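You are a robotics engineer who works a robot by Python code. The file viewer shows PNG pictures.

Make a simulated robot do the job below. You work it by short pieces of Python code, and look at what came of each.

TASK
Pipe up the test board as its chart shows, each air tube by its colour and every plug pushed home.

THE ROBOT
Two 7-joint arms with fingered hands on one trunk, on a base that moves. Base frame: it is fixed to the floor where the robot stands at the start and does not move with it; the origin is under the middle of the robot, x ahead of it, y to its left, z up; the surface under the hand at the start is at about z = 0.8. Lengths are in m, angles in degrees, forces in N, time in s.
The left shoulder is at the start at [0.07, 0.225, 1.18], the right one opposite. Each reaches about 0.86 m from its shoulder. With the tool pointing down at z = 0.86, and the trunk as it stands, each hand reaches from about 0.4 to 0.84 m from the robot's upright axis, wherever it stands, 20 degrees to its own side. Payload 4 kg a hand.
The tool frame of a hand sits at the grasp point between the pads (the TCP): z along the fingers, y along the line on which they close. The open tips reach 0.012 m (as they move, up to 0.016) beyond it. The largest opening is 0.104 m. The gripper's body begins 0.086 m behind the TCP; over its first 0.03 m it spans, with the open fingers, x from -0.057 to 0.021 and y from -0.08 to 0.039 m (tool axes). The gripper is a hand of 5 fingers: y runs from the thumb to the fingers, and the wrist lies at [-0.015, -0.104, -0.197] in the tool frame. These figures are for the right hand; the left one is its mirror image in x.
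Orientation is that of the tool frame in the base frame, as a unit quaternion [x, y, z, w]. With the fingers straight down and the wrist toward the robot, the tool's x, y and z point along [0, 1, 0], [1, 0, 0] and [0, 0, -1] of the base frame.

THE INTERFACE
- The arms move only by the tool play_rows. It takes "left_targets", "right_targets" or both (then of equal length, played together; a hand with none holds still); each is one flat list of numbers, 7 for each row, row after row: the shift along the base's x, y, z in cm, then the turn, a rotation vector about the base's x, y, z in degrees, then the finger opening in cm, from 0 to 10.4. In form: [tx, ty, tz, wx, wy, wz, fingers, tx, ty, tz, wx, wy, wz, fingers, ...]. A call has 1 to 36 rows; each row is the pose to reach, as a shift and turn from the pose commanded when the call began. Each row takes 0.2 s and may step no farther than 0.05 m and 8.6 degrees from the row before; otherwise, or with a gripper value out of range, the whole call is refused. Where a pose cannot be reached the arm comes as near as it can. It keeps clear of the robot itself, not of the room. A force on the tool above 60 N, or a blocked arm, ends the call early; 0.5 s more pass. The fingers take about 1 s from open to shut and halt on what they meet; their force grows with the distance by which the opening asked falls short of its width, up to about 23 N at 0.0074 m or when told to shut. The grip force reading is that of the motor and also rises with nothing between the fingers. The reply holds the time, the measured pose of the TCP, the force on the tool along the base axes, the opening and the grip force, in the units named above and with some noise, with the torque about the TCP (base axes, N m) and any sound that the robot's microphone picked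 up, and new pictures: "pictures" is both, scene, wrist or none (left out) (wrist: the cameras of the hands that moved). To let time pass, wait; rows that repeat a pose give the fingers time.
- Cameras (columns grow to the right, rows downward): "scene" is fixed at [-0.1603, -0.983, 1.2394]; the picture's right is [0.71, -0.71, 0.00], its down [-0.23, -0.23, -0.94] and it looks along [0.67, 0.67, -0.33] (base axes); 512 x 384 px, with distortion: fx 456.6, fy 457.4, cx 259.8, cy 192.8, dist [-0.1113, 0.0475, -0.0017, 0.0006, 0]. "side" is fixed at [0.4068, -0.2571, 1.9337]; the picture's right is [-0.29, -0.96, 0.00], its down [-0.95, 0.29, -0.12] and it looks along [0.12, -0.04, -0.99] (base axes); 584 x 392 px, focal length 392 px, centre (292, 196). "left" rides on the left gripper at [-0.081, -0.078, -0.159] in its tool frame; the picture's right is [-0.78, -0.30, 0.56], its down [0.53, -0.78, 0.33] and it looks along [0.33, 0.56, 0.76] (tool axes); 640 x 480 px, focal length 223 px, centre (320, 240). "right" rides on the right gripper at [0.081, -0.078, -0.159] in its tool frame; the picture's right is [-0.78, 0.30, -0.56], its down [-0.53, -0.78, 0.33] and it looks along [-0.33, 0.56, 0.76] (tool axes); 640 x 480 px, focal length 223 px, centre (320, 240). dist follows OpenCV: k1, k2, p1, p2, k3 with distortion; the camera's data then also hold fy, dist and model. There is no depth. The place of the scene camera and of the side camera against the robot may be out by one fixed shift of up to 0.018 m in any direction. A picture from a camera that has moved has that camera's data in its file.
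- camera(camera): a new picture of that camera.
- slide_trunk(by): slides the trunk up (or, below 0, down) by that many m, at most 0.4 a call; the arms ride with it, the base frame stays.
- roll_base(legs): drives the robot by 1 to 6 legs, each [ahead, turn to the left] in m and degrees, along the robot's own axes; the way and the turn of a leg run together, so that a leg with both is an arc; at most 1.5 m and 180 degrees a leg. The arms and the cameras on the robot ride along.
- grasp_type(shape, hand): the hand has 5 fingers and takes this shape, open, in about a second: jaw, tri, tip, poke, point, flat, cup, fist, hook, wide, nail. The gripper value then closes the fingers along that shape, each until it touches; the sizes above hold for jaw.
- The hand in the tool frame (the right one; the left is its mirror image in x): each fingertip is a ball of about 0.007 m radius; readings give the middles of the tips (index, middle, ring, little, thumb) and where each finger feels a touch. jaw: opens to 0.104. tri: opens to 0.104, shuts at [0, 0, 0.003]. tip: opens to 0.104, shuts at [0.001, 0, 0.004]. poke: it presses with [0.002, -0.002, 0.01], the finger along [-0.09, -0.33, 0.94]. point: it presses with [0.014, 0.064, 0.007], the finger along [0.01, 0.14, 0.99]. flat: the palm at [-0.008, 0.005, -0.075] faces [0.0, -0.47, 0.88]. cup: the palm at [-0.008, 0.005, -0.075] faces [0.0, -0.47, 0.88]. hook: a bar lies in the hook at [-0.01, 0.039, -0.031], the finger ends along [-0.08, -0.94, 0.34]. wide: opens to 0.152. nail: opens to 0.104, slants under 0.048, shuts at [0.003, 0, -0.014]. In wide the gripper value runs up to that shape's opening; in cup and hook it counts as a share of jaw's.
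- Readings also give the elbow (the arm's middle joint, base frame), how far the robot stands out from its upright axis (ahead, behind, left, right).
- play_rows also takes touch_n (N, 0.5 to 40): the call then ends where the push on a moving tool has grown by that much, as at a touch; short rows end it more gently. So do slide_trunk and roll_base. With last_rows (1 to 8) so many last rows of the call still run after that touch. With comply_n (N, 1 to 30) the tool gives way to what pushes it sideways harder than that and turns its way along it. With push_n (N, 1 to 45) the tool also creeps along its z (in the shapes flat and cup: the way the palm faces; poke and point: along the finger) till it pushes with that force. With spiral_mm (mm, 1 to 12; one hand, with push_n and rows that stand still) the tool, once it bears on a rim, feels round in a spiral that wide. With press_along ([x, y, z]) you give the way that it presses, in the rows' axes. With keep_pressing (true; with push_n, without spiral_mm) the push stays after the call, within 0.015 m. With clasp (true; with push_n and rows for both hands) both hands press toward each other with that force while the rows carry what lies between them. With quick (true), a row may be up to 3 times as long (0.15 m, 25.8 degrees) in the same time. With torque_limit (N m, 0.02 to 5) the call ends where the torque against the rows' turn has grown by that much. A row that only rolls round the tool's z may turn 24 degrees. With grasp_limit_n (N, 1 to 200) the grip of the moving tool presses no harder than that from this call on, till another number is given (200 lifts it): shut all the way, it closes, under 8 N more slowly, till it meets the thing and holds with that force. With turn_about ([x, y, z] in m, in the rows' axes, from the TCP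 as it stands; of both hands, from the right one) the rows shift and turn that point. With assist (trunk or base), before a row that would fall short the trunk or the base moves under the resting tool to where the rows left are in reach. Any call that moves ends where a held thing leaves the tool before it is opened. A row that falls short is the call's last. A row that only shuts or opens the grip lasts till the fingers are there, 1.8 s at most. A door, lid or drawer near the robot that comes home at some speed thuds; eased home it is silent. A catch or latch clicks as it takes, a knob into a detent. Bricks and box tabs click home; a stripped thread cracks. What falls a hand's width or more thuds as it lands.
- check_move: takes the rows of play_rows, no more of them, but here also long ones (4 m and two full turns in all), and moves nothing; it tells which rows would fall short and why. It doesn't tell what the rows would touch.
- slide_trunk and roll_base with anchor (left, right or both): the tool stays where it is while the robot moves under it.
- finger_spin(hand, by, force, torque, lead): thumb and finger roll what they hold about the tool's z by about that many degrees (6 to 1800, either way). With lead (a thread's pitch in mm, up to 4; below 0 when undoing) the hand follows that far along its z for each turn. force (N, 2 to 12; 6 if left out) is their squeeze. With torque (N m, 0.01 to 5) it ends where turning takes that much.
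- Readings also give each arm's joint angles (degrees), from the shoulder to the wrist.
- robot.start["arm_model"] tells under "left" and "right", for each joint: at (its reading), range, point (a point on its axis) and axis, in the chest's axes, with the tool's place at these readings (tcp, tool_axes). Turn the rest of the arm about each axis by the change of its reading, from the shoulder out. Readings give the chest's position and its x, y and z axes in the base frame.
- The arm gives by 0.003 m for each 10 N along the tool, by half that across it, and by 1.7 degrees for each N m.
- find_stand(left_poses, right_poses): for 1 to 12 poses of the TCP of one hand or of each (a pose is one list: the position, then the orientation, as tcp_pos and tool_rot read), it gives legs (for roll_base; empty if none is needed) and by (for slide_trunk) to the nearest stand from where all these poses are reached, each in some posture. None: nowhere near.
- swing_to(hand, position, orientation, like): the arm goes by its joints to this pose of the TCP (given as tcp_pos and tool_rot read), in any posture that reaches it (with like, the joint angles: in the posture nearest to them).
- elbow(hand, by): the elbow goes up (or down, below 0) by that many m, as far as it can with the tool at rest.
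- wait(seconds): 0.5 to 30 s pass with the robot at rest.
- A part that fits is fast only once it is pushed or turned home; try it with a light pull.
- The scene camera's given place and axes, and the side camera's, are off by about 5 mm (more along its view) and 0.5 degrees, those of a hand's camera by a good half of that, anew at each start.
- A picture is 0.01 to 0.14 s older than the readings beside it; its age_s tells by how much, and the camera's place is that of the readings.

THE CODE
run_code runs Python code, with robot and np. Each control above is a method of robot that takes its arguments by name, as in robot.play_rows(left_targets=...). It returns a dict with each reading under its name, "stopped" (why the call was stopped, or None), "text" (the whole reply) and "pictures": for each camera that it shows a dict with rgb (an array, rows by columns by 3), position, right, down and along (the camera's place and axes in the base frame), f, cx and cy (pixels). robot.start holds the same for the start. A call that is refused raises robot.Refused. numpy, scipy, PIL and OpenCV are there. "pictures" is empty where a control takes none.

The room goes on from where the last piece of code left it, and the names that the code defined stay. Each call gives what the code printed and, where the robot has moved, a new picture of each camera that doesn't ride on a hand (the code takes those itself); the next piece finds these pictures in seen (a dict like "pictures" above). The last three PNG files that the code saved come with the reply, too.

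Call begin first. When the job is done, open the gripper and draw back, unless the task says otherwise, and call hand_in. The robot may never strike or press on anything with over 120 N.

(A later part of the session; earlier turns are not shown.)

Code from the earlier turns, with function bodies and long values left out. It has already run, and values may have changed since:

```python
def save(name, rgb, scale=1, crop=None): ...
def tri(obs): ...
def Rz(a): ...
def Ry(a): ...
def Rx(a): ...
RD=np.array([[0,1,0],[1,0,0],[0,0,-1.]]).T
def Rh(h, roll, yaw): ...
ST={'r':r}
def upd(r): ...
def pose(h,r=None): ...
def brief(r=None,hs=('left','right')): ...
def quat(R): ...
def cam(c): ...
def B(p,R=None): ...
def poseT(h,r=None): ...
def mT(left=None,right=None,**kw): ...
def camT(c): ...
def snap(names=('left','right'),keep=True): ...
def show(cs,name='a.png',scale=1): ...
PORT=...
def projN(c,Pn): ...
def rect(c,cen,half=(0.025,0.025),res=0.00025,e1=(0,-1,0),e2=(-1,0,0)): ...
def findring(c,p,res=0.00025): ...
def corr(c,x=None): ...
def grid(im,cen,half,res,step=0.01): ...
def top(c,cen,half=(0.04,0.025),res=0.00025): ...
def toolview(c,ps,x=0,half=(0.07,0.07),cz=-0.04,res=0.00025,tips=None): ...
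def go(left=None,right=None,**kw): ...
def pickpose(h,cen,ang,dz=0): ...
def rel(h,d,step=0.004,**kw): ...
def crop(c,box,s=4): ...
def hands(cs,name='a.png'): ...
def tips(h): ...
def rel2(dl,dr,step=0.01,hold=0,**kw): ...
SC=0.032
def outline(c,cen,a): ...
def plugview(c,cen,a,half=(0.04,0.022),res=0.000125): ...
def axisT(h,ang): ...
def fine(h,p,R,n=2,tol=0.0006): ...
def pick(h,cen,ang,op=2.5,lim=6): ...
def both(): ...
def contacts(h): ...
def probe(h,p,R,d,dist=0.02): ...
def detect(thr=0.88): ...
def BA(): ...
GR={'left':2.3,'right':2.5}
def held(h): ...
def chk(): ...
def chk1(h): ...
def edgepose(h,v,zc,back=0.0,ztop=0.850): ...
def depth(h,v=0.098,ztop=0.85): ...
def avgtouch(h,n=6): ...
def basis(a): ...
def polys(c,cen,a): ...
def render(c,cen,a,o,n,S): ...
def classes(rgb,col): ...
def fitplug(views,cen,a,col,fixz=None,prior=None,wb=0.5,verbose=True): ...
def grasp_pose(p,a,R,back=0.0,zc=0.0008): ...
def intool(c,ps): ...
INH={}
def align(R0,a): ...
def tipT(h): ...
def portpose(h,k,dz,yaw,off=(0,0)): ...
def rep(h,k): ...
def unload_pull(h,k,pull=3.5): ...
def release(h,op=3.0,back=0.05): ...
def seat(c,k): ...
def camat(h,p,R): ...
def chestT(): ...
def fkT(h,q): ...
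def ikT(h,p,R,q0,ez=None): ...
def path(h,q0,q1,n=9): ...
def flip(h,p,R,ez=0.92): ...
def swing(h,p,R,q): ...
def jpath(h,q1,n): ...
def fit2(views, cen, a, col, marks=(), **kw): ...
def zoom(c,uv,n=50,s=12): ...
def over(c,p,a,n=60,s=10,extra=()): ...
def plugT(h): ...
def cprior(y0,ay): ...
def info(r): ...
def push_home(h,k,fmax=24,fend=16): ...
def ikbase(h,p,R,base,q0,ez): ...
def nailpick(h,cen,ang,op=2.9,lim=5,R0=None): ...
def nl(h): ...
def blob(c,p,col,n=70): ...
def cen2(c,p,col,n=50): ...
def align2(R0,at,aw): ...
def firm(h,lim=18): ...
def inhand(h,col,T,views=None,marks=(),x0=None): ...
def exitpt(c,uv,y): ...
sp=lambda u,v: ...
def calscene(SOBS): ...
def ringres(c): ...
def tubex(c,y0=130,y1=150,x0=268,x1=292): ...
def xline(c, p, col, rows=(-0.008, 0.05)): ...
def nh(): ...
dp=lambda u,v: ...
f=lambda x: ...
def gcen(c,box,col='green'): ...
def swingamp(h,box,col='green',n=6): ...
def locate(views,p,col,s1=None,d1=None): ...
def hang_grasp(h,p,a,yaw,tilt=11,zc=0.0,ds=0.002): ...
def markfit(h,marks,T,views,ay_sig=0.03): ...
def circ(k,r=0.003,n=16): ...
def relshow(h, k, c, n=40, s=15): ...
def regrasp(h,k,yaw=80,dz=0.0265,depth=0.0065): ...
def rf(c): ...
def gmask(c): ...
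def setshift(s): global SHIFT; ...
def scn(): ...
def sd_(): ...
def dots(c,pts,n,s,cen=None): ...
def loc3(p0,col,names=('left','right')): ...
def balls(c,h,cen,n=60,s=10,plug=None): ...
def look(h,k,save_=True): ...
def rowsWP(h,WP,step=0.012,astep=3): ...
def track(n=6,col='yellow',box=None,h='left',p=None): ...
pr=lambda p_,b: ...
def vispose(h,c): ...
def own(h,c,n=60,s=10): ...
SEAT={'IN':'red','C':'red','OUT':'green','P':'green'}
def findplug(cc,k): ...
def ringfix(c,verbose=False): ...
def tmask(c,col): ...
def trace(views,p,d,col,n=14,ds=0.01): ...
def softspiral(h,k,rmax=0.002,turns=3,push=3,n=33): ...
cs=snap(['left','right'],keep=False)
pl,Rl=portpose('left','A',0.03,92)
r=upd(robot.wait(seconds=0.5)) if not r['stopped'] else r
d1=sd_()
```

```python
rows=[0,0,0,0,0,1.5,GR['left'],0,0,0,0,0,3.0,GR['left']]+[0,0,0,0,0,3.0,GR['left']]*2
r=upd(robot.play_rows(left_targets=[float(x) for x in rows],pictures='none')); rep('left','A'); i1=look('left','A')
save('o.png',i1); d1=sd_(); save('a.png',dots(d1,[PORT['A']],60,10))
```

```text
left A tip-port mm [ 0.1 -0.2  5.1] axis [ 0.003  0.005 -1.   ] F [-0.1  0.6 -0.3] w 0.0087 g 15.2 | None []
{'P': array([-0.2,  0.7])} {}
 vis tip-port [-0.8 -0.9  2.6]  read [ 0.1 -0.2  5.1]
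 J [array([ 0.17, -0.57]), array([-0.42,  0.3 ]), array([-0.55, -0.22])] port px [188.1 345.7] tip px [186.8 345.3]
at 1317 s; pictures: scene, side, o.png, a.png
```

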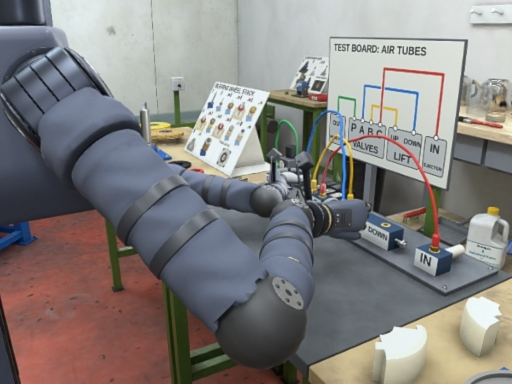

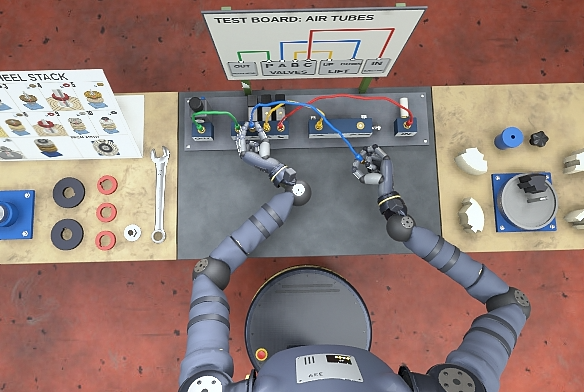

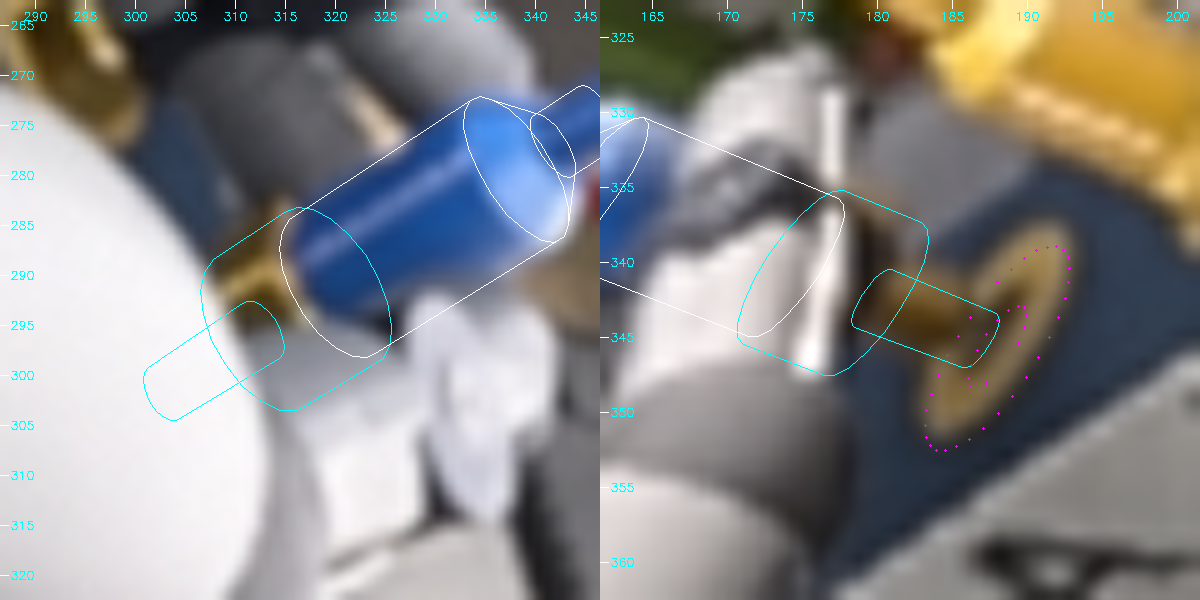

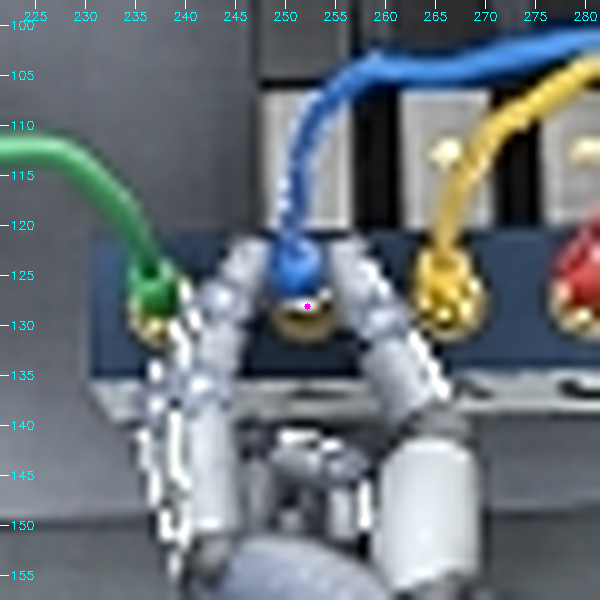

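```python
r=rel('left',[0.0004,0,-0.011],step=0.0012,touch_n=2.5); rep('left','A'); tips('left'); i1=look('left','A')
r=rel('left',[0,0,0],hold=6,push_n=3.5,press_along=[0,0,-1]); rep('left','A'); tips('left'); i2=look('left','A')
save('o.png',np.vstack([i1,i2]))
```

```text
left A tip-port mm [-0.5  1.1 -4.5] axis [ 0.003  0.005 -1.   ] F [1.  0.6 1. ] w 0.0088 g 15.0 | stopped in row 10 (left hand): the force on the tool changed by as much as was asked; the commanded pose now lies on the row's line, as far along as the tool got []
   left tips [[-0.0083, 0.0106, 0.0047], [0.0083, 0.0119, 0.005], [-0.0006, -0.0131, 0.0026]] touch [[-0.0077, 0.0076, 0.0044], [0.0094, 0.0073, 0.0042], None, None, [-0.0008, -0.0078, 0.0027]]
{} {}
 vis tip-port [-0.5 -0.6 -5.2]  read [-0.5  1.1 -4.5]
 J [array([ 0.18, -0.57]), array([-0.42,  0.3 ]), array([-0.55, -0.22])] port px [187.6 344.5] tip px [190.7 345.7]
left A tip-port mm [-1.   1.5 -4.7] axis [ 0.006  0.004 -1.   ] F [1.1 0.  2.4] w 0.0091 g 15.6 | None []
   left tips [[-0.0083, 0.0106, 0.0047], [0.0083, 0.0119, 0.005], [-0.0006, -0.0131, 0.0026]] touch [[-0.0076, 0.0069, 0.0043], [0.0083, 0.0074, 0.0041], None, None, [-0.0009, -0.008, 0.0038]]
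{} {}
 vis tip-port [-1.  -0.3 -4.6]  read [-1.   1.5 -4.7]
 J [array([ 0.18, -0.57]), array([-0.42,  0.3 ]), array([-0.55, -0.22])] port px [187.7 344.5] tip px [190.1 346. ]
at 1321 s; pictures: scene, side, o.png
```

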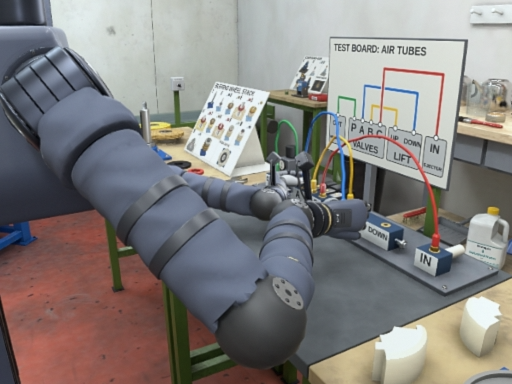

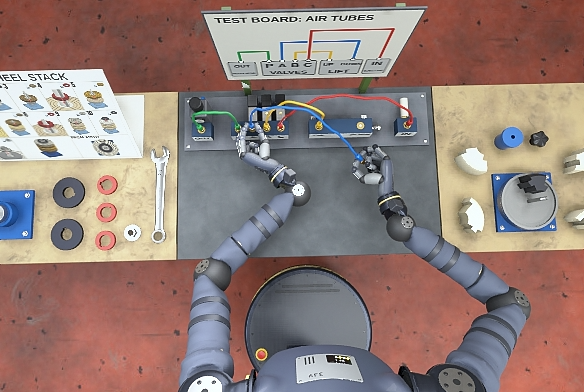

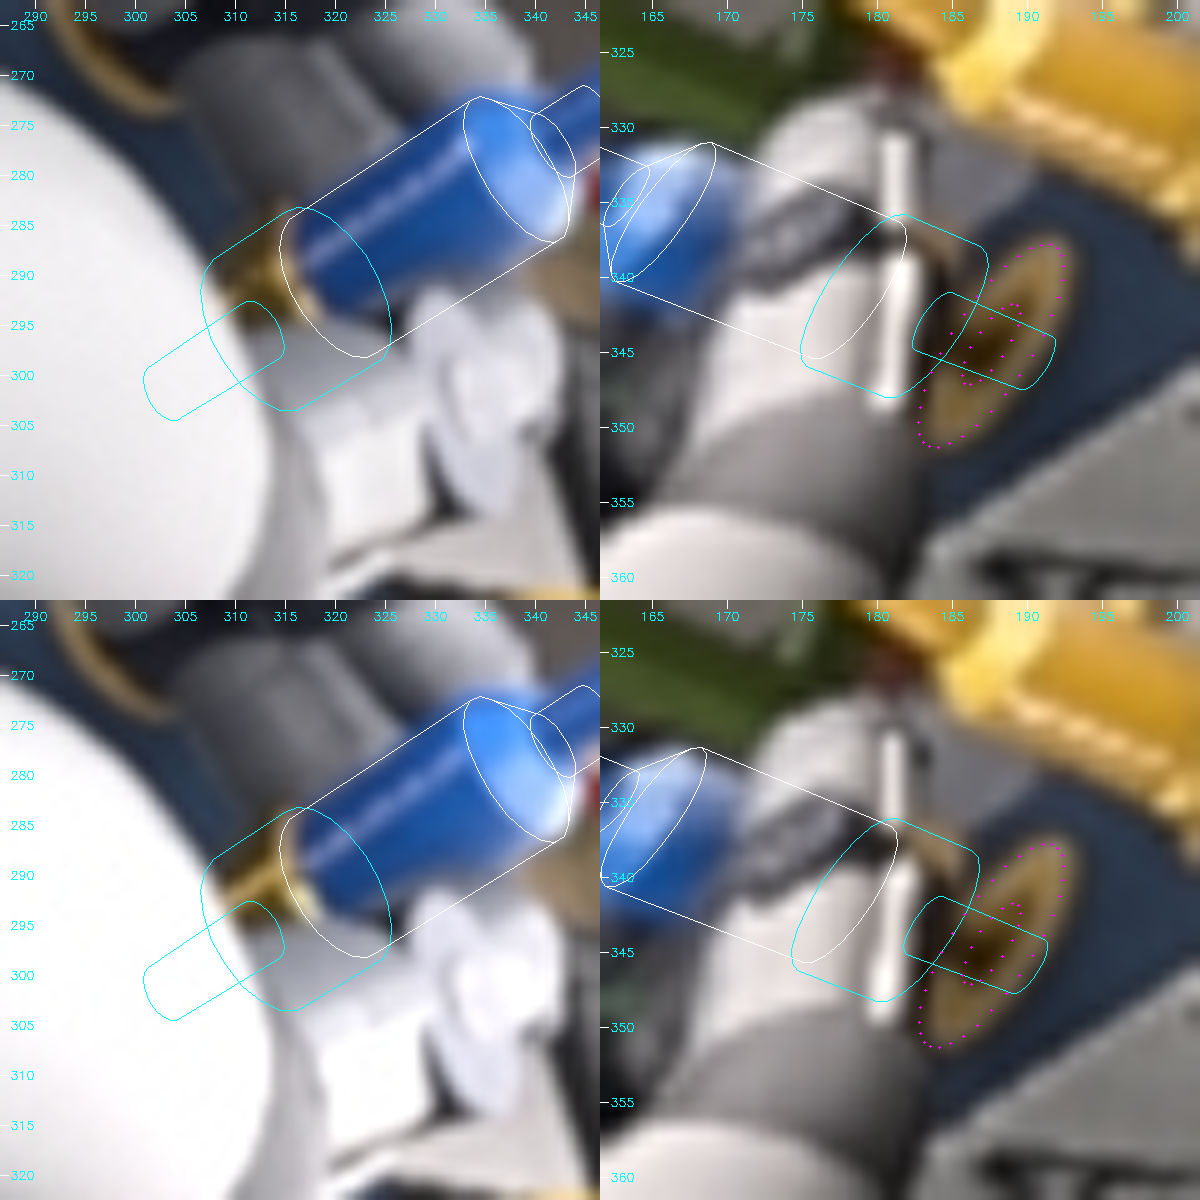

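```python
r=rel('left',[0.0008,0,-0.001],hold=2); rep('left','A')
for i in range(6):
    r=rel('left',[0,0,-0.0015],hold=2); rep('left','A')
    if r['left_mean force'][2]>6.5 or not held('left'): break
tips('left'); chk()
if tipT('left')[2]-PORT['A'][2]<-0.0058:
    rel('left',[0,0,0],hold=3,grasp_limit_n=21); tips('left'); chk()
    sn=push_home('left','A'); print(sn)
look('left','A'); tips('right')
```

```text
left A tip-port mm [ 0.2 -0.3 -4.5] axis [ 0.006  0.005 -1.   ] F [1.  0.5 3.8] w 0.0091 g 14.8 | None []
left A tip-port mm [-1.4  0.4 -4.2] axis [ 0.006  0.003 -1.   ] F [0.5 0.7 6. ] w 0.0091 g 15.0 | None []
left A tip-port mm [ 0.2  0.4 -6.4] axis [ 0.006  0.005 -1.   ] F [0.4 0.2 4.8] w 0.0091 g 15.0 | None []
left A tip-port mm [-0.3  0.4 -6.6] axis [ 0.006  0.006 -1.   ] F [0.9 0.2 5.4] w 0.0081 g 15.2 | None []
left A tip-port mm [-1.3  2.  -7.4] axis [ 0.009  0.006 -1.   ] F [0.9 0.6 7.9] w 0.008 g 14.7 | None []
   left tips [[-0.0083, 0.0106, 0.0047], [0.0083, 0.0119, 0.005], [0.0, -0.013, 0.0027]] touch [[-0.0083, 0.0074, 0.0044], [0.0089, 0.0074, 0.0037], None, None, [-0.0003, -0.0082, 0.0035]]
   left tips [[-0.0102, 0.0106, 0.0043], [0.0078, 0.012, 0.0041], [0.0, -0.013, 0.0027]] touch [[-0.01, 0.0069, 0.0043], [0.0075, 0.0069, 0.0039], None, None, [-0.0006, -0.0079, 0.0034]]
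left A tip-port mm [-1.  -0.5 -9.3] axis [ 0.012  0.003 -1.   ] F [ 0.6 -1.4  8.8] w 0.0068 g 21.6 | None []
left A tip-port mm [-0.6 -1.1 -9.3] axis [ 0.014  0.003 -1.   ] F [ 0.7 -0.9 11. ] w 0.0069 g 21.1 | None []
left A tip-port mm [ -0.3   1.4 -10.2] axis [ 0.015  0.006 -1.   ] F [ 1.5 -0.4 12.5] w 0.008 g 20.9 | None []
left A tip-port mm [ -0.4   1.  -12.5] axis [ 0.018  0.004 -1.   ] F [ 0.7  1.4 12.9] w 0.0076 g 20.7 | None []
left A tip-port mm [  0.9   0.4 -12.7] axis [ 0.021  0.004 -1.   ] F [ 0.5  1.3 15.1] w 0.0076 g 21.0 | None []
left A tip-port mm [  0.1  -0.4 -15.8] axis [ 0.015  0.006 -1.   ] F [ 0.6  0.7 12.8] w 0.0074 g 20.6 | None ['heard: snap']
left A tip-port mm [  0.3  -0.5 -16.1] axis [ 0.017  0.006 -1.   ] F [ 0.5  1.  14. ] w 0.0074 g 21.0 | None []
left A tip-port mm [  0.4  -0.6 -16.2] axis [ 0.02   0.007 -1.   ] F [ 0.6  1.3 15.4] w 0.0075 g 20.6 | None []
left A tip-port mm [  0.6   0.7 -17.8] axis [ 0.02   0.007 -1.   ] F [ 0.5  0.3 18.1] w 0.0087 g 21.5 | None []
   left tips [[-0.0088, 0.0109, 0.0037], [0.0078, 0.0112, 0.0041], [-0.0034, -0.0131, 0.0033]] touch [[-0.0094, 0.0068, 0.0044], [0.0086, 0.008, 0.0033], None, None, [-0.0031, -0.0089, 0.003]]
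True
{} {}
 vis tip-port [  0.5  -0.6 -17.9]  read [  0.6   0.7 -17.8]
 J [array([ 0.17, -0.57]), array([-0.42,  0.3 ]), array([-0.55, -0.22])] port px [189.1 344.3] tip px [198.9 347.7]
   right tips [[0.0025, 0.0111, -0.0137], [-0.0091, -0.0032, -0.0583], [0.0032, -0.0143, -0.0149]] touch [[0.0045, 0.0075, -0.0154], None, None, None, [0.003, -0.0088, -0.0138]]
at 1331 s; pictures: scene, side, o.png
```

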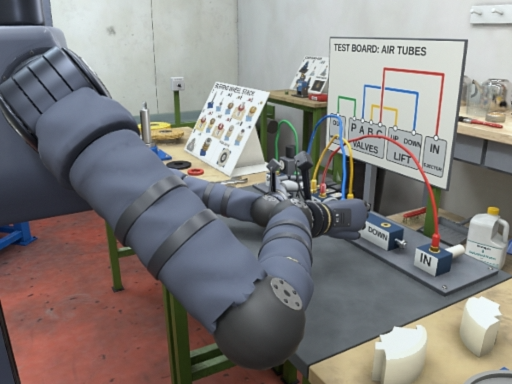

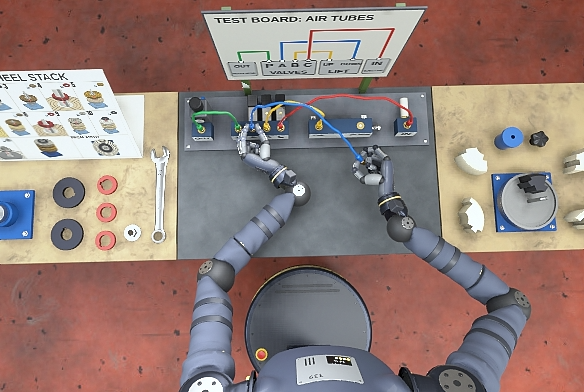

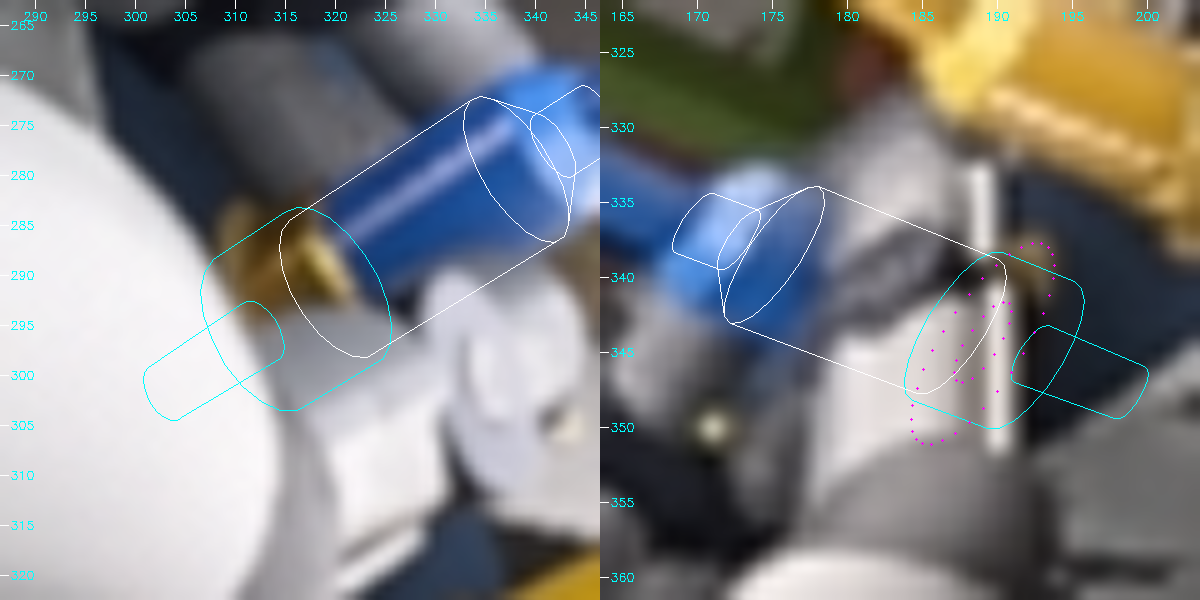

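```python
unload_pull('left','A',pull=1.8); tips('left')
r=rel('left',[0,0,0],g=1.9,hold=2); brief(hs=['left']); tips('left')
r=rel('left',[-0.03,0,0.004],step=0.003,touch_n=4); brief(hs=['left']); tips('left')
if not r['stopped']:
    r=rel('left',[-0.04,0,0.008],step=0.008,hold=1); SEAT['A']='blue'
cs=snap(['left','right'],keep=False); pL,aL=PORT['A']+[0,0,SC-0.0125],np.array([0,0,-1.])
save('o.png',np.hstack([over(rf(cs[0]),pL,aL,n=75,s=8),over(rf(cs[1]),pL,aL,n=75,s=8)])); show(cs,'h.png'); both()
```

```text
left A tip-port mm [  0.4   0.8 -17.5] axis [ 0.014  0.009 -1.   ] F [ 1.8 -0.  11.4] w 0.0087 g 20.9 | None []
left A tip-port mm [  0.    0.2 -15.9] axis [ 0.008  0.009 -1.   ] F [ 1.6 -0.3  7. ] w 0.0087 g 20.8 | None []
left A tip-port mm [ -0.2   0.1 -15.4] axis [ 0.     0.006 -1.   ] F [ 2.1 -1.1  1.4] w 0.0087 g 21.0 | None []
left A tip-port mm [ -0.2   0.5 -14.5] axis [ 0.001  0.003 -1.   ] F [ 2.  -1.4 -0.6] w 0.0086 g 20.8 | None []
left A tip-port mm [ -0.2   0.5 -14.1] axis [-0.001  0.003 -1.   ] F [ 1.6 -2.3 -3.9] w 0.0085 g 20.5 | None []
   left tips [[-0.0075, 0.0108, 0.0038], [0.0086, 0.0112, 0.0041], [-0.0009, -0.0133, 0.0022]] touch [[-0.008, 0.0074, 0.0039], [0.009, 0.007, 0.0037], None, None, [-0.0006, -0.0079, 0.0033]]
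t 1336.8 stopped None
  left pT [ 0.7705 -0.0399  0.8688] F [-0.16, -0.79, -1.2] w 0.0194 g 0.0 q [ 40.   9. -61.  66. 132.  90.   4.] elb [0.37 0.06 0.92]
   left tips [[-0.0085, 0.017, 0.0038], [0.0088, 0.0166, 0.0037], [-0.002, -0.0177, 0.0033]] touch None
t 1339.4 stopped None
  left pT [ 0.7413 -0.0403  0.8719] F [-0.3, -1.0, -0.3] w 0.0185 g 0.0 q [ 36.  12. -61.  75. 130.  94.   2.] elb [0.35 0.08 0.91]
   left tips [[-0.0094, 0.0158, 0.005], [0.0088, 0.0166, 0.0037], [0.0007, -0.0179, 0.0026]] touch None
t 1340.9 stopped None
  left pT [ 0.7011 -0.0382  0.8796] F [0.3, -0.1, -0.9] w 0.0185 g 0.2 q [ 33.  15. -63.  85. 129.  99.  -1.] elb [0.34 0.09 0.9 ]
  right pT [ 0.6744 -0.3168  0.9033] F [0.2, -0.5, -0.2] w 0.0098 g 7.6 q [ 32.  46. -58. 111. -18. -38. 153.] elb [ 0.28 -0.65  0.97]
   left tips [[-0.0094, 0.0158, 0.005], [0.0088, 0.0166, 0.0037], [0.0007, -0.0179, 0.0026]] touch None
   right tips [[0.0025, 0.0111, -0.0137], [-0.0091, -0.0032, -0.0583], [0.0024, -0.014, -0.0145]] touch [[0.0026, 0.007, -0.014], None, None, None, [0.0034, -0.0091, -0.0137]]
at 1341 s; pictures: scene, side, o.png, h.png
```

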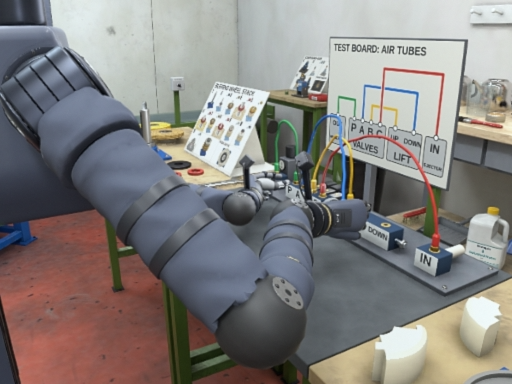

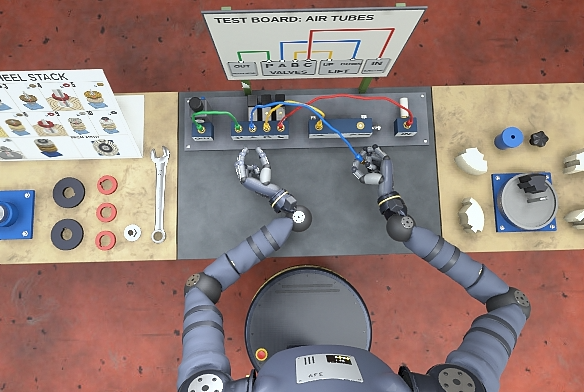

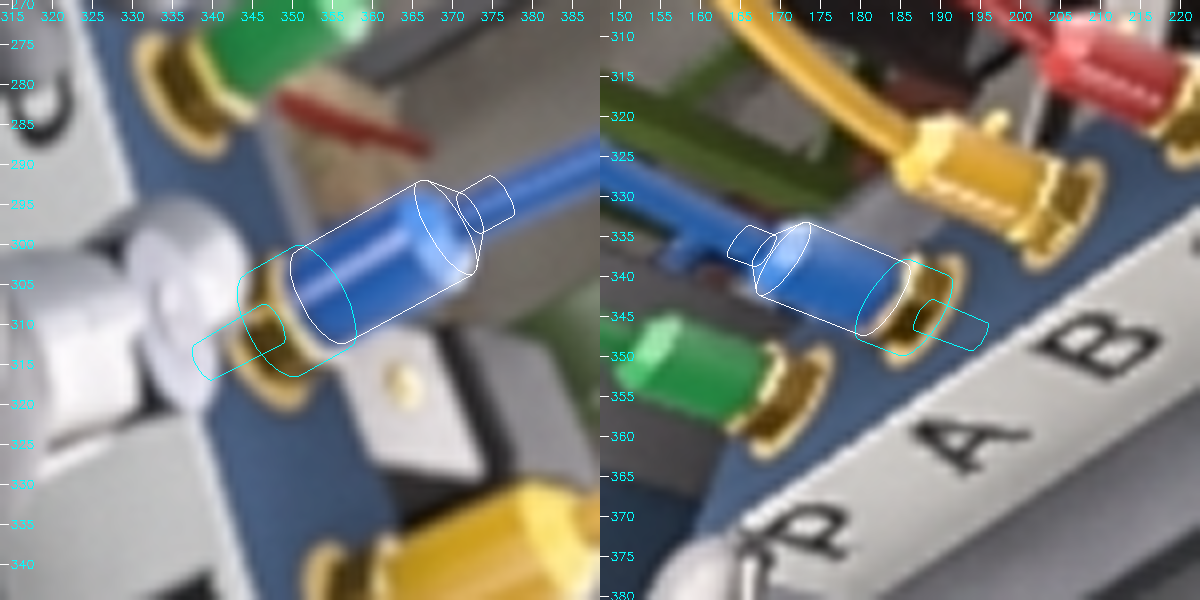

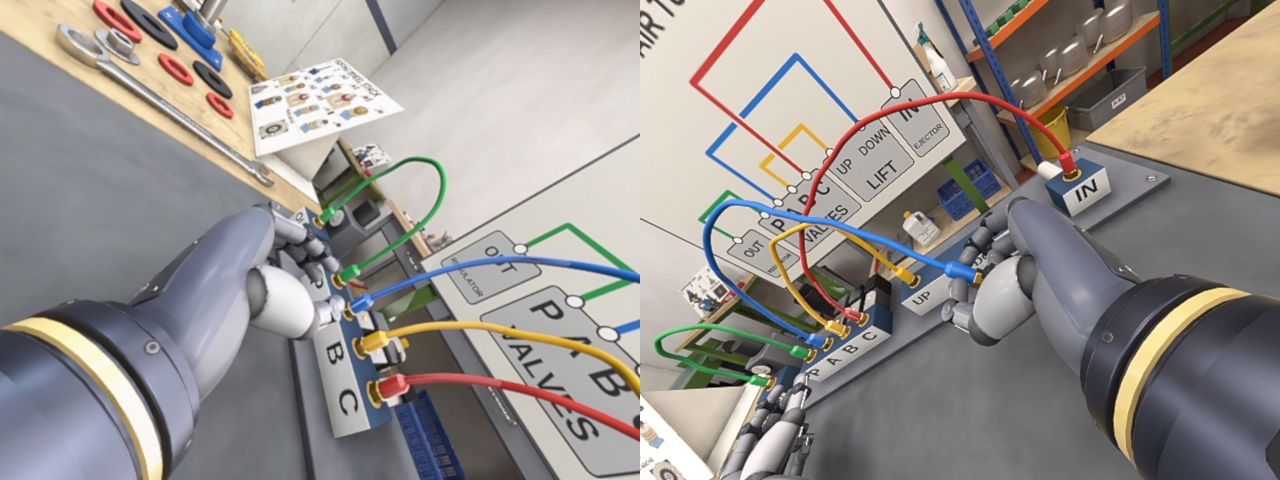

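```python
GR['left']=3.5
go(left=(np.array([0.65,-0.03,0.91]),Rh('left',82,65)),step=0.012,astep=3)
go(left=(np.array([0.615,-0.125,0.98]),Rh('left',82,27)),step=0.012,astep=3)
go(right=(np.array([0.625,-0.275,0.895]),Rh('right',76,35)),step=0.006,astep=2,hold=1); chk1('right'); upd(robot.wait(seconds=2)); both()
cs=snap(['left','right'],keep=False); d1=sd_(); show(cs,'h.png'); V=[rf(c) for c in cs]
pR,RR=poseT('right'); pc=pR+RR@np.array([0.003,0,-0.014])
save('o.png',np.hstack([dots(V[0],[pc],100,6,cen=pc+[0.01,0.01,0.03]),dots(V[1],[pc],100,6,cen=pc+[0.01,0.01,0.03]),dots(d1,[pc],60,10,cen=pc+[0.02,0.02,0.05])]))
```

```text
t 1351.2 stopped None
  left pT [ 0.6155 -0.1265  0.9814] F [-0.04, -0.04, -0.26] w 0.0334 g 0.0 q [ 40.  54. -69. 125. 153.  42. -10.] elb [0.29 0.28 1.01]
  right pT [ 0.6238 -0.2752  0.8937] F [-0.11, 0.08, -0.22] w 0.0098 g 8.3 q [ 18.  39. -51. 116. -28. -41. 150.] elb [ 0.24 -0.62  0.91]
   left tips [[-0.0091, 0.0234, 0.004], [0.0096, 0.024, 0.0044], [0.0004, -0.0252, 0.0025]] touch None
   right tips [[0.0038, 0.0109, -0.0139], [-0.0091, -0.0032, -0.0583], [0.0024, -0.014, -0.0145]] touch [[0.0041, 0.0063, -0.0144], None, None, None, [0.0033, -0.0075, -0.0136]]
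at 1351 s; pictures: scene, side, h.png, o.png
```

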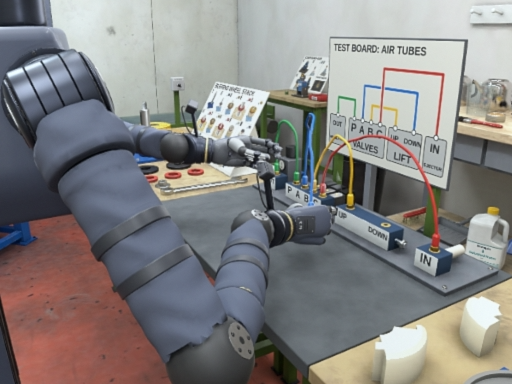

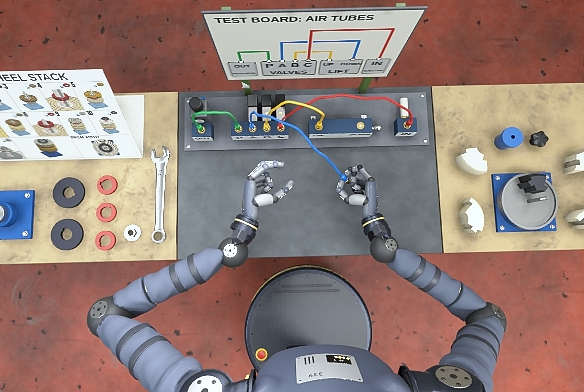

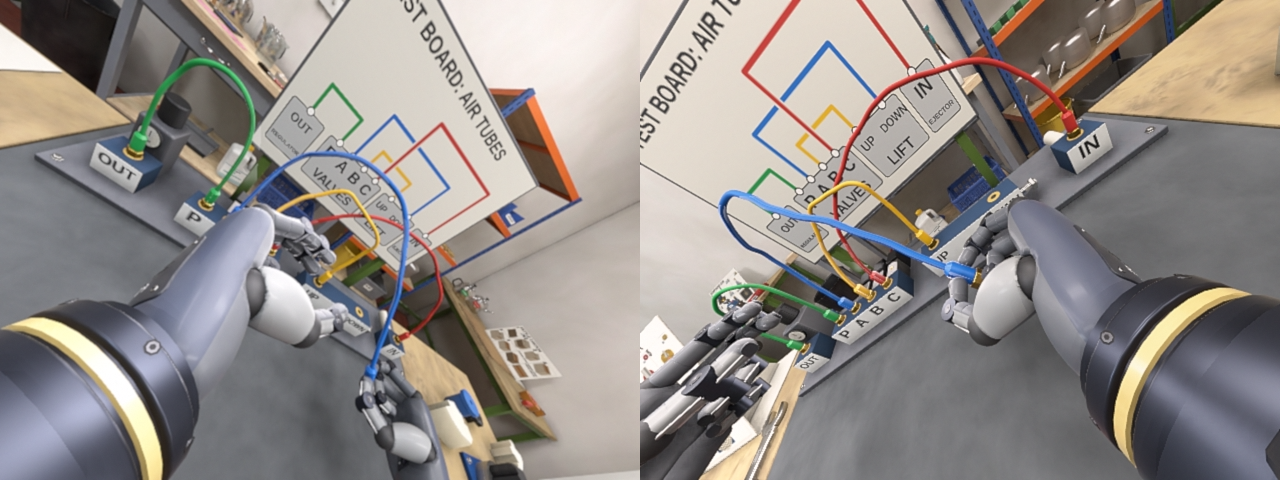

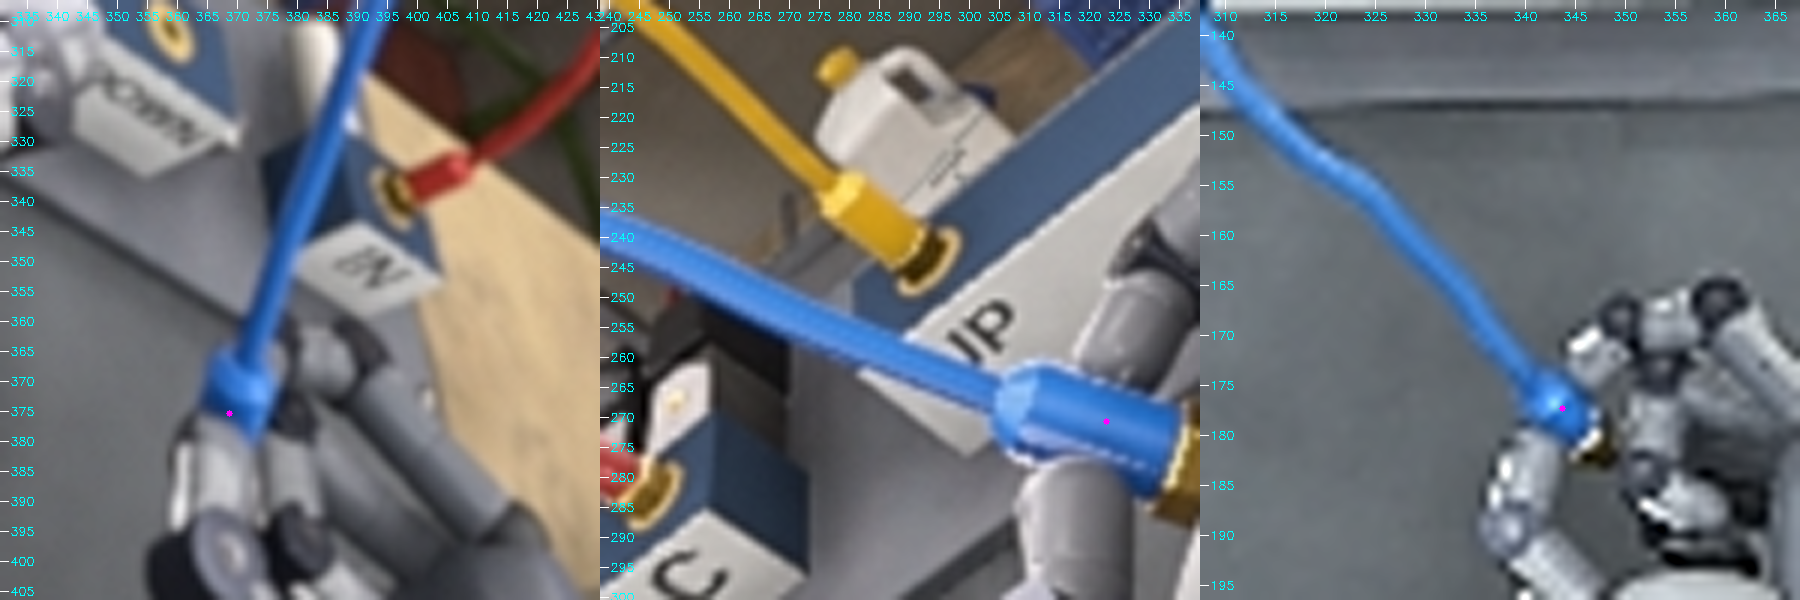

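```python
dd=corr(d1); dd['name']='none'
pb,res=tri([(V[0],372,366),(V[1],305,267),(dd,341,174.5)]); print(pb,res)
TP,S=trace(V+[dd],pb,[0.4,0.5,0.75],'blue',n=13); print(np.c_[TP[1:],S].round(4))
g=TP[7:10].mean(0); td=-(TP[10]-TP[6]); td/=np.linalg.norm(td); print(g,td)
for fr in (0.6,0.5,0.4,0.3,0.2,0.1):
    xd=td*fr+np.array([0,0,fr-1]); xd/=np.linalg.norm(xd); Rg=align2(Rh('left',85,40),np.array([1.,0,0]),xd)
    t=robot.check_move(left_targets=rowsWP('left',[(g-Rg[:,2]*0.045,Rg),(g,Rg)],0.01,3))['text']; print(fr,t[:30],Rg.T@td)
    if t.startswith('every'): break
GR['left']=4.0
go(left=(g-Rg[:,2]*0.045,Rg),step=0.01,astep=3,hold=1); both()
cs=snap(['left','right'],keep=False); d1=sd_(); V=[rf(c) for c in cs]
save('o.png',np.hstack([dots(V[0],TP,100,6,cen=g),dots(V[1],TP,150,4,cen=g),dots(d1,TP,75,8,cen=g)]))
```

```text
[ 0.6212 -0.2769  0.9123] [array([-0.7, -0.1]), array([-0.2, -1.6]), array([-0. ,  0.4])]
[[ 0.6229 -0.2723  0.921   0.8534  0.6578  0.8911]
 [ 0.627  -0.2675  0.9288  0.7924  0.8267  0.894 ]
 [ 0.6305 -0.2622  0.9365  0.8132  0.8088  0.8878]
 [ 0.634  -0.258   0.9449  0.9807  0.8042  0.8945]
 [ 0.638  -0.2539  0.9531  0.9731  0.7294  0.8839]
 [ 0.6417 -0.249   0.961   0.7416  0.7107  0.8931]
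 [ 0.644  -0.2432  0.9689  0.6548  0.7652  0.8558]
 [ 0.6466 -0.2385  0.9772  0.8189  0.7383  0.8726]
 [ 0.6501 -0.234   0.9855  0.8661  0.6229  0.8813]
 [ 0.6532 -0.2293  0.9937  0.8679  0.6276  0.8755]
 [ 0.6568 -0.2234  1.001   0.8484  0.5949  0.8643]
 [ 0.6591 -0.2161  1.0075  0.6666  0.5895  0.8263]
 [ 0.662  -0.2097  1.0145  0.6741  0.619   0.8444]]
[ 0.6469 -0.2386  0.9772] [-0.2879 -0.4931 -0.8209]
0.6 every row is in reach
left fin [ 0.971  -0.2261  0.0772]
t 1353.7 stopped None
  left pT [ 0.6155 -0.2051  0.9707] F [-0.2, 1.2, 0.1] w 0.0395 g 0.0 q [ 30.  28. -66. 120. 144.  64.   2.] elb [0.31 0.16 0.92]
  right pT [ 0.6238 -0.2753  0.8938] F [-0.8, 0.2, 0.0] w 0.0098 g 7.8 q [ 18.  39. -51. 116. -28. -41. 150.] elb [ 0.24 -0.62  0.92]
   left tips [[-0.009, 0.027, 0.0044], [0.0087, 0.0266, 0.0043], [-0.0008, -0.0282, 0.0032]] touch None
   right tips [[0.0038, 0.0109, -0.0139], [-0.0091, -0.0032, -0.0583], [0.0024, -0.014, -0.0145]] touch [[0.0044, 0.0067, -0.0134], None, None, None, [0.0037, -0.0078, -0.0142]]
at 1354 s; pictures: scene, side, o.png
```

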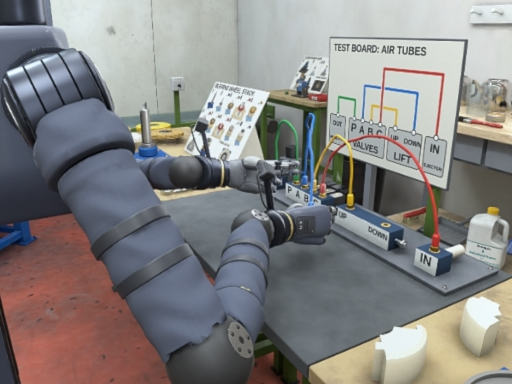

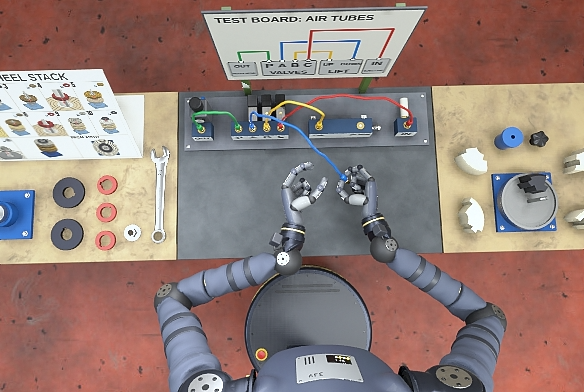

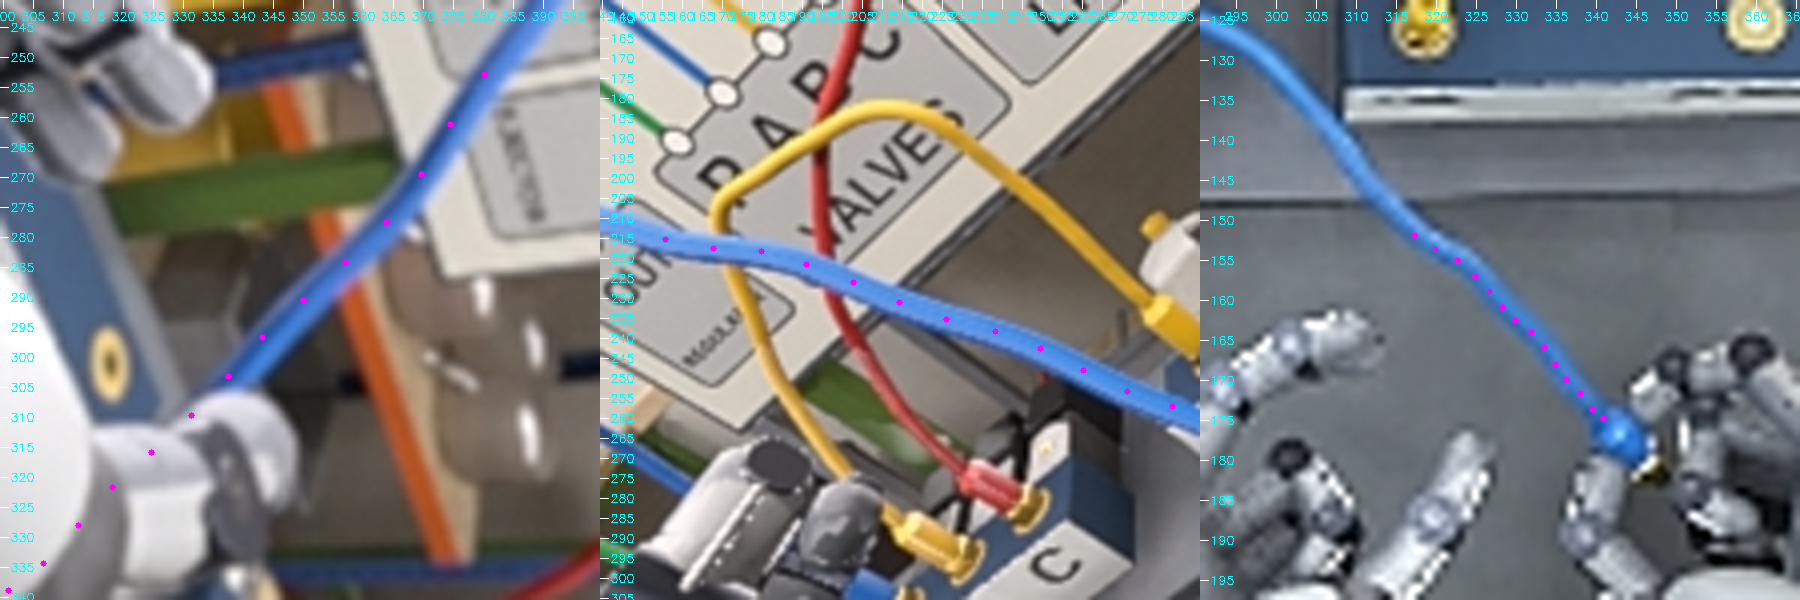

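```python
go(left=(g-Rg@np.array([0,-0.001,0.0015]),Rg),step=0.005,hold=2); brief(hs=['left'])
cs=snap(['left','right'],keep=False); d1=sd_(); i1=np.hstack([balls(cs[0],'left',g,n=80,s=6),balls(cs[1],'left',g,n=120,s=4),balls(d1,'left',g,n=40,s=12)])
rel('left',[0,0,0],hold=2,g=0.0,grasp_limit_n=4); brief(hs=['left']); tips('left'); tips('right')
cs=snap(['left','right'],keep=False); d1=sd_(); i2=np.hstack([balls(cs[0],'left',g,n=80,s=6),balls(cs[1],'left',g,n=120,s=4),balls(d1,'left',g,n=40,s=12)])
save('o.png',np.vstack([i1,i2]))
```

```text
t 1356.1 stopped None
  left pT [ 0.6471 -0.2381  0.9772] F [-0.02, 0.29, 0.16] w 0.0395 g 0.0 q [ 34.  22. -66. 112. 146.  63.   0.] elb [0.34 0.13 0.91]
t 1358.4 stopped None
  left pT [ 0.6471 -0.2381  0.9773] F [-0.13, 0.04, 0.08] w 0.0 g 3.8 q [ 34.  22. -66. 112. 146.  63.   0.] elb [0.34 0.13 0.91]
   left tips [[-0.0098, 0.0049, 0.0047], [0.0094, 0.0043, 0.0042], [-0.0002, -0.0119, 0.0031]] touch None
   right tips [[0.0038, 0.0109, -0.0139], [-0.0091, -0.0032, -0.0583], [0.0024, -0.014, -0.0145]] touch [[0.0043, 0.0068, -0.0153], None, None, None, [0.0026, -0.008, -0.0137]]
at 1358 s; pictures: scene, side, o.png
```

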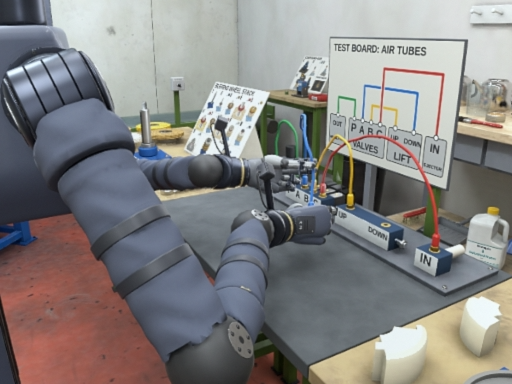

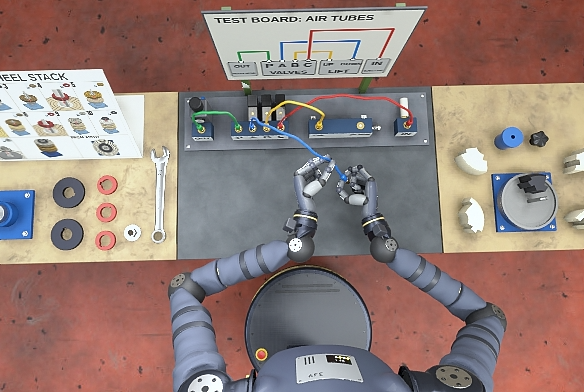

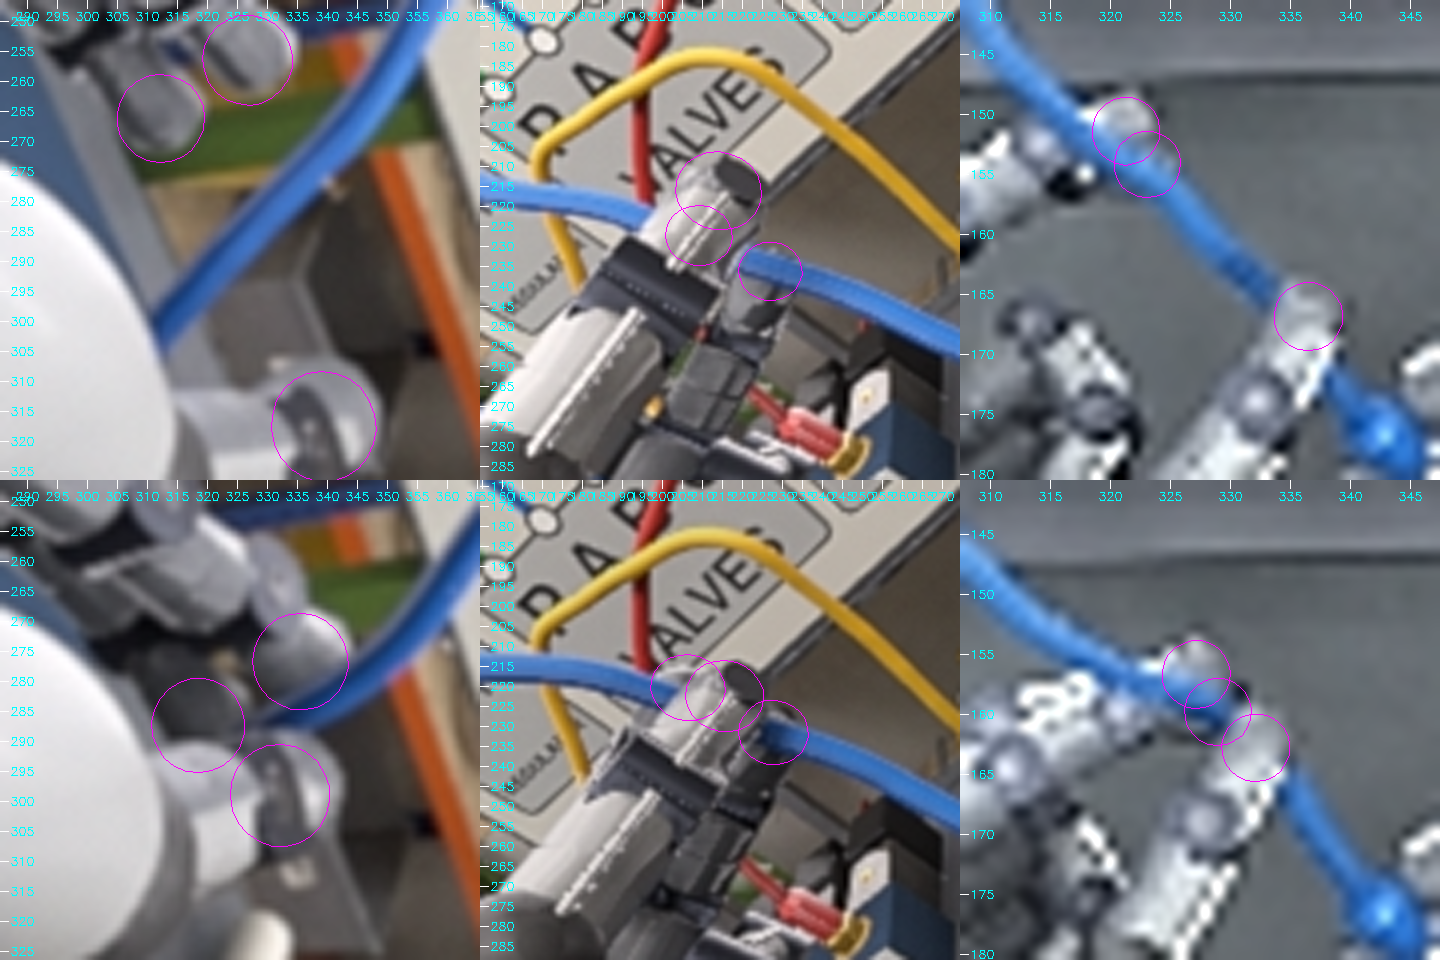

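```python
rel('right',[0,0,0],g=4.0,hold=2); tips('right'); tips('left')
p_,R_=poseT('right'); z=R_[:,2]*[1,1,0]; z/=np.linalg.norm(z); rel('right',-z*0.05+[0.0,-0.02,0],step=0.008,hold=1); tips('left')
go(right=(np.array([0.60,-0.44,1.0]),Rh('right',70,35)),step=0.015,astep=4)
go(left=(np.array([0.655,-0.225,0.995]),Rh('left',84,30)),step=0.004,astep=1.5,hold=1); tips('left')
upd(robot.grasp_type(shape='tri',hand='right')); GR['right']=3.2; rel('right',[0,0,0],hold=2); both()
pt,Rt=np.array([0.63,-0.44,0.96]),Rh('right',84,38)
q1=flip('right',pt,Rt,ez=0.95)
cs=snap(['left','right'],keep=False); show(cs,'h.png')
```

```text
right tips [[0.0012, 0.0264, -0.0129], [-0.0089, -0.0037, -0.0468], [0.0018, -0.0285, -0.0153]] touch None
   left tips [[-0.0098, 0.0049, 0.0047], [0.0078, 0.0034, 0.0036], [-0.0002, -0.0119, 0.0031]] touch None
   left tips [[-0.0098, 0.0049, 0.0047], [0.0078, 0.0034, 0.0036], [-0.0002, -0.0119, 0.0031]] touch None
   left tips [[-0.0098, 0.0049, 0.0047], [0.0078, 0.0034, 0.0036], [-0.0002, -0.0119, 0.0031]] touch None
t 1372.0 stopped None
  left pT [ 0.6566 -0.2248  0.9947] F [0.06, -0.03, -0.32] w 0.0 g 4.6 q [ 46.  33. -72. 115. 156.  53. -16.] elb [0.37 0.19 0.97]
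  right pT [ 0.6015 -0.4394  0.9996] F [0.0, 0.04, -0.03] w 0.0329 g 0.0 q [ 13.  77. -32. 131.   1. -31. 151.] elb [ 0.18 -0.74  1.09]
   left tips [[-0.0098, 0.0049, 0.0047], [0.0078, 0.0034, 0.0036], [-0.0002, -0.0119, 0.0031]] touch None
   right tips [[0.0091, 0.0229, 0.0044], [-0.0092, 0.0227, 0.0044], [0.0009, -0.0235, 0.0025]] touch None
[ 13.1  76.9 -31.9 130.8   0.6 -31.3 151.1] [ -2.  53. -17. 119. 164.  19. -29.] 0.0027219698073532063
[ 0.599 -0.439  0.999] x [0.2  0.28 0.94] z [ 0.54  0.77 -0.34] elb [ 0.18 -0.74  1.09] wr [ 0.4  -0.53  1.05] dIN 0.23
[ 0.562 -0.377  0.97 ] x [0.18 0.3  0.93] z [ 0.23  0.91 -0.34] elb [ 0.18 -0.73  1.05] wr [ 0.41 -0.53  1.03] dIN 0.26
[ 0.557 -0.353  1.004] x [-0.    0.13  0.99] z [ 0.17  0.98 -0.13] elb [ 0.17 -0.72  1.02] wr [ 0.42 -0.53  1.01] dIN 0.29
[ 0.595 -0.388  1.02 ] x [-0.11  0.03  0.99] z [0.38 0.92 0.02] elb [ 0.17 -0.7   0.99] wr [ 0.43 -0.53  0.99] dIN 0.26
[ 0.63 -0.44  0.96] x [0.06 0.08 0.99] z [ 0.61  0.78 -0.1 ] elb [ 0.15 -0.68  0.96] wr [ 0.43 -0.53  0.97] dIN 0.18
at 1372 s; pictures: scene, side, h.png
```

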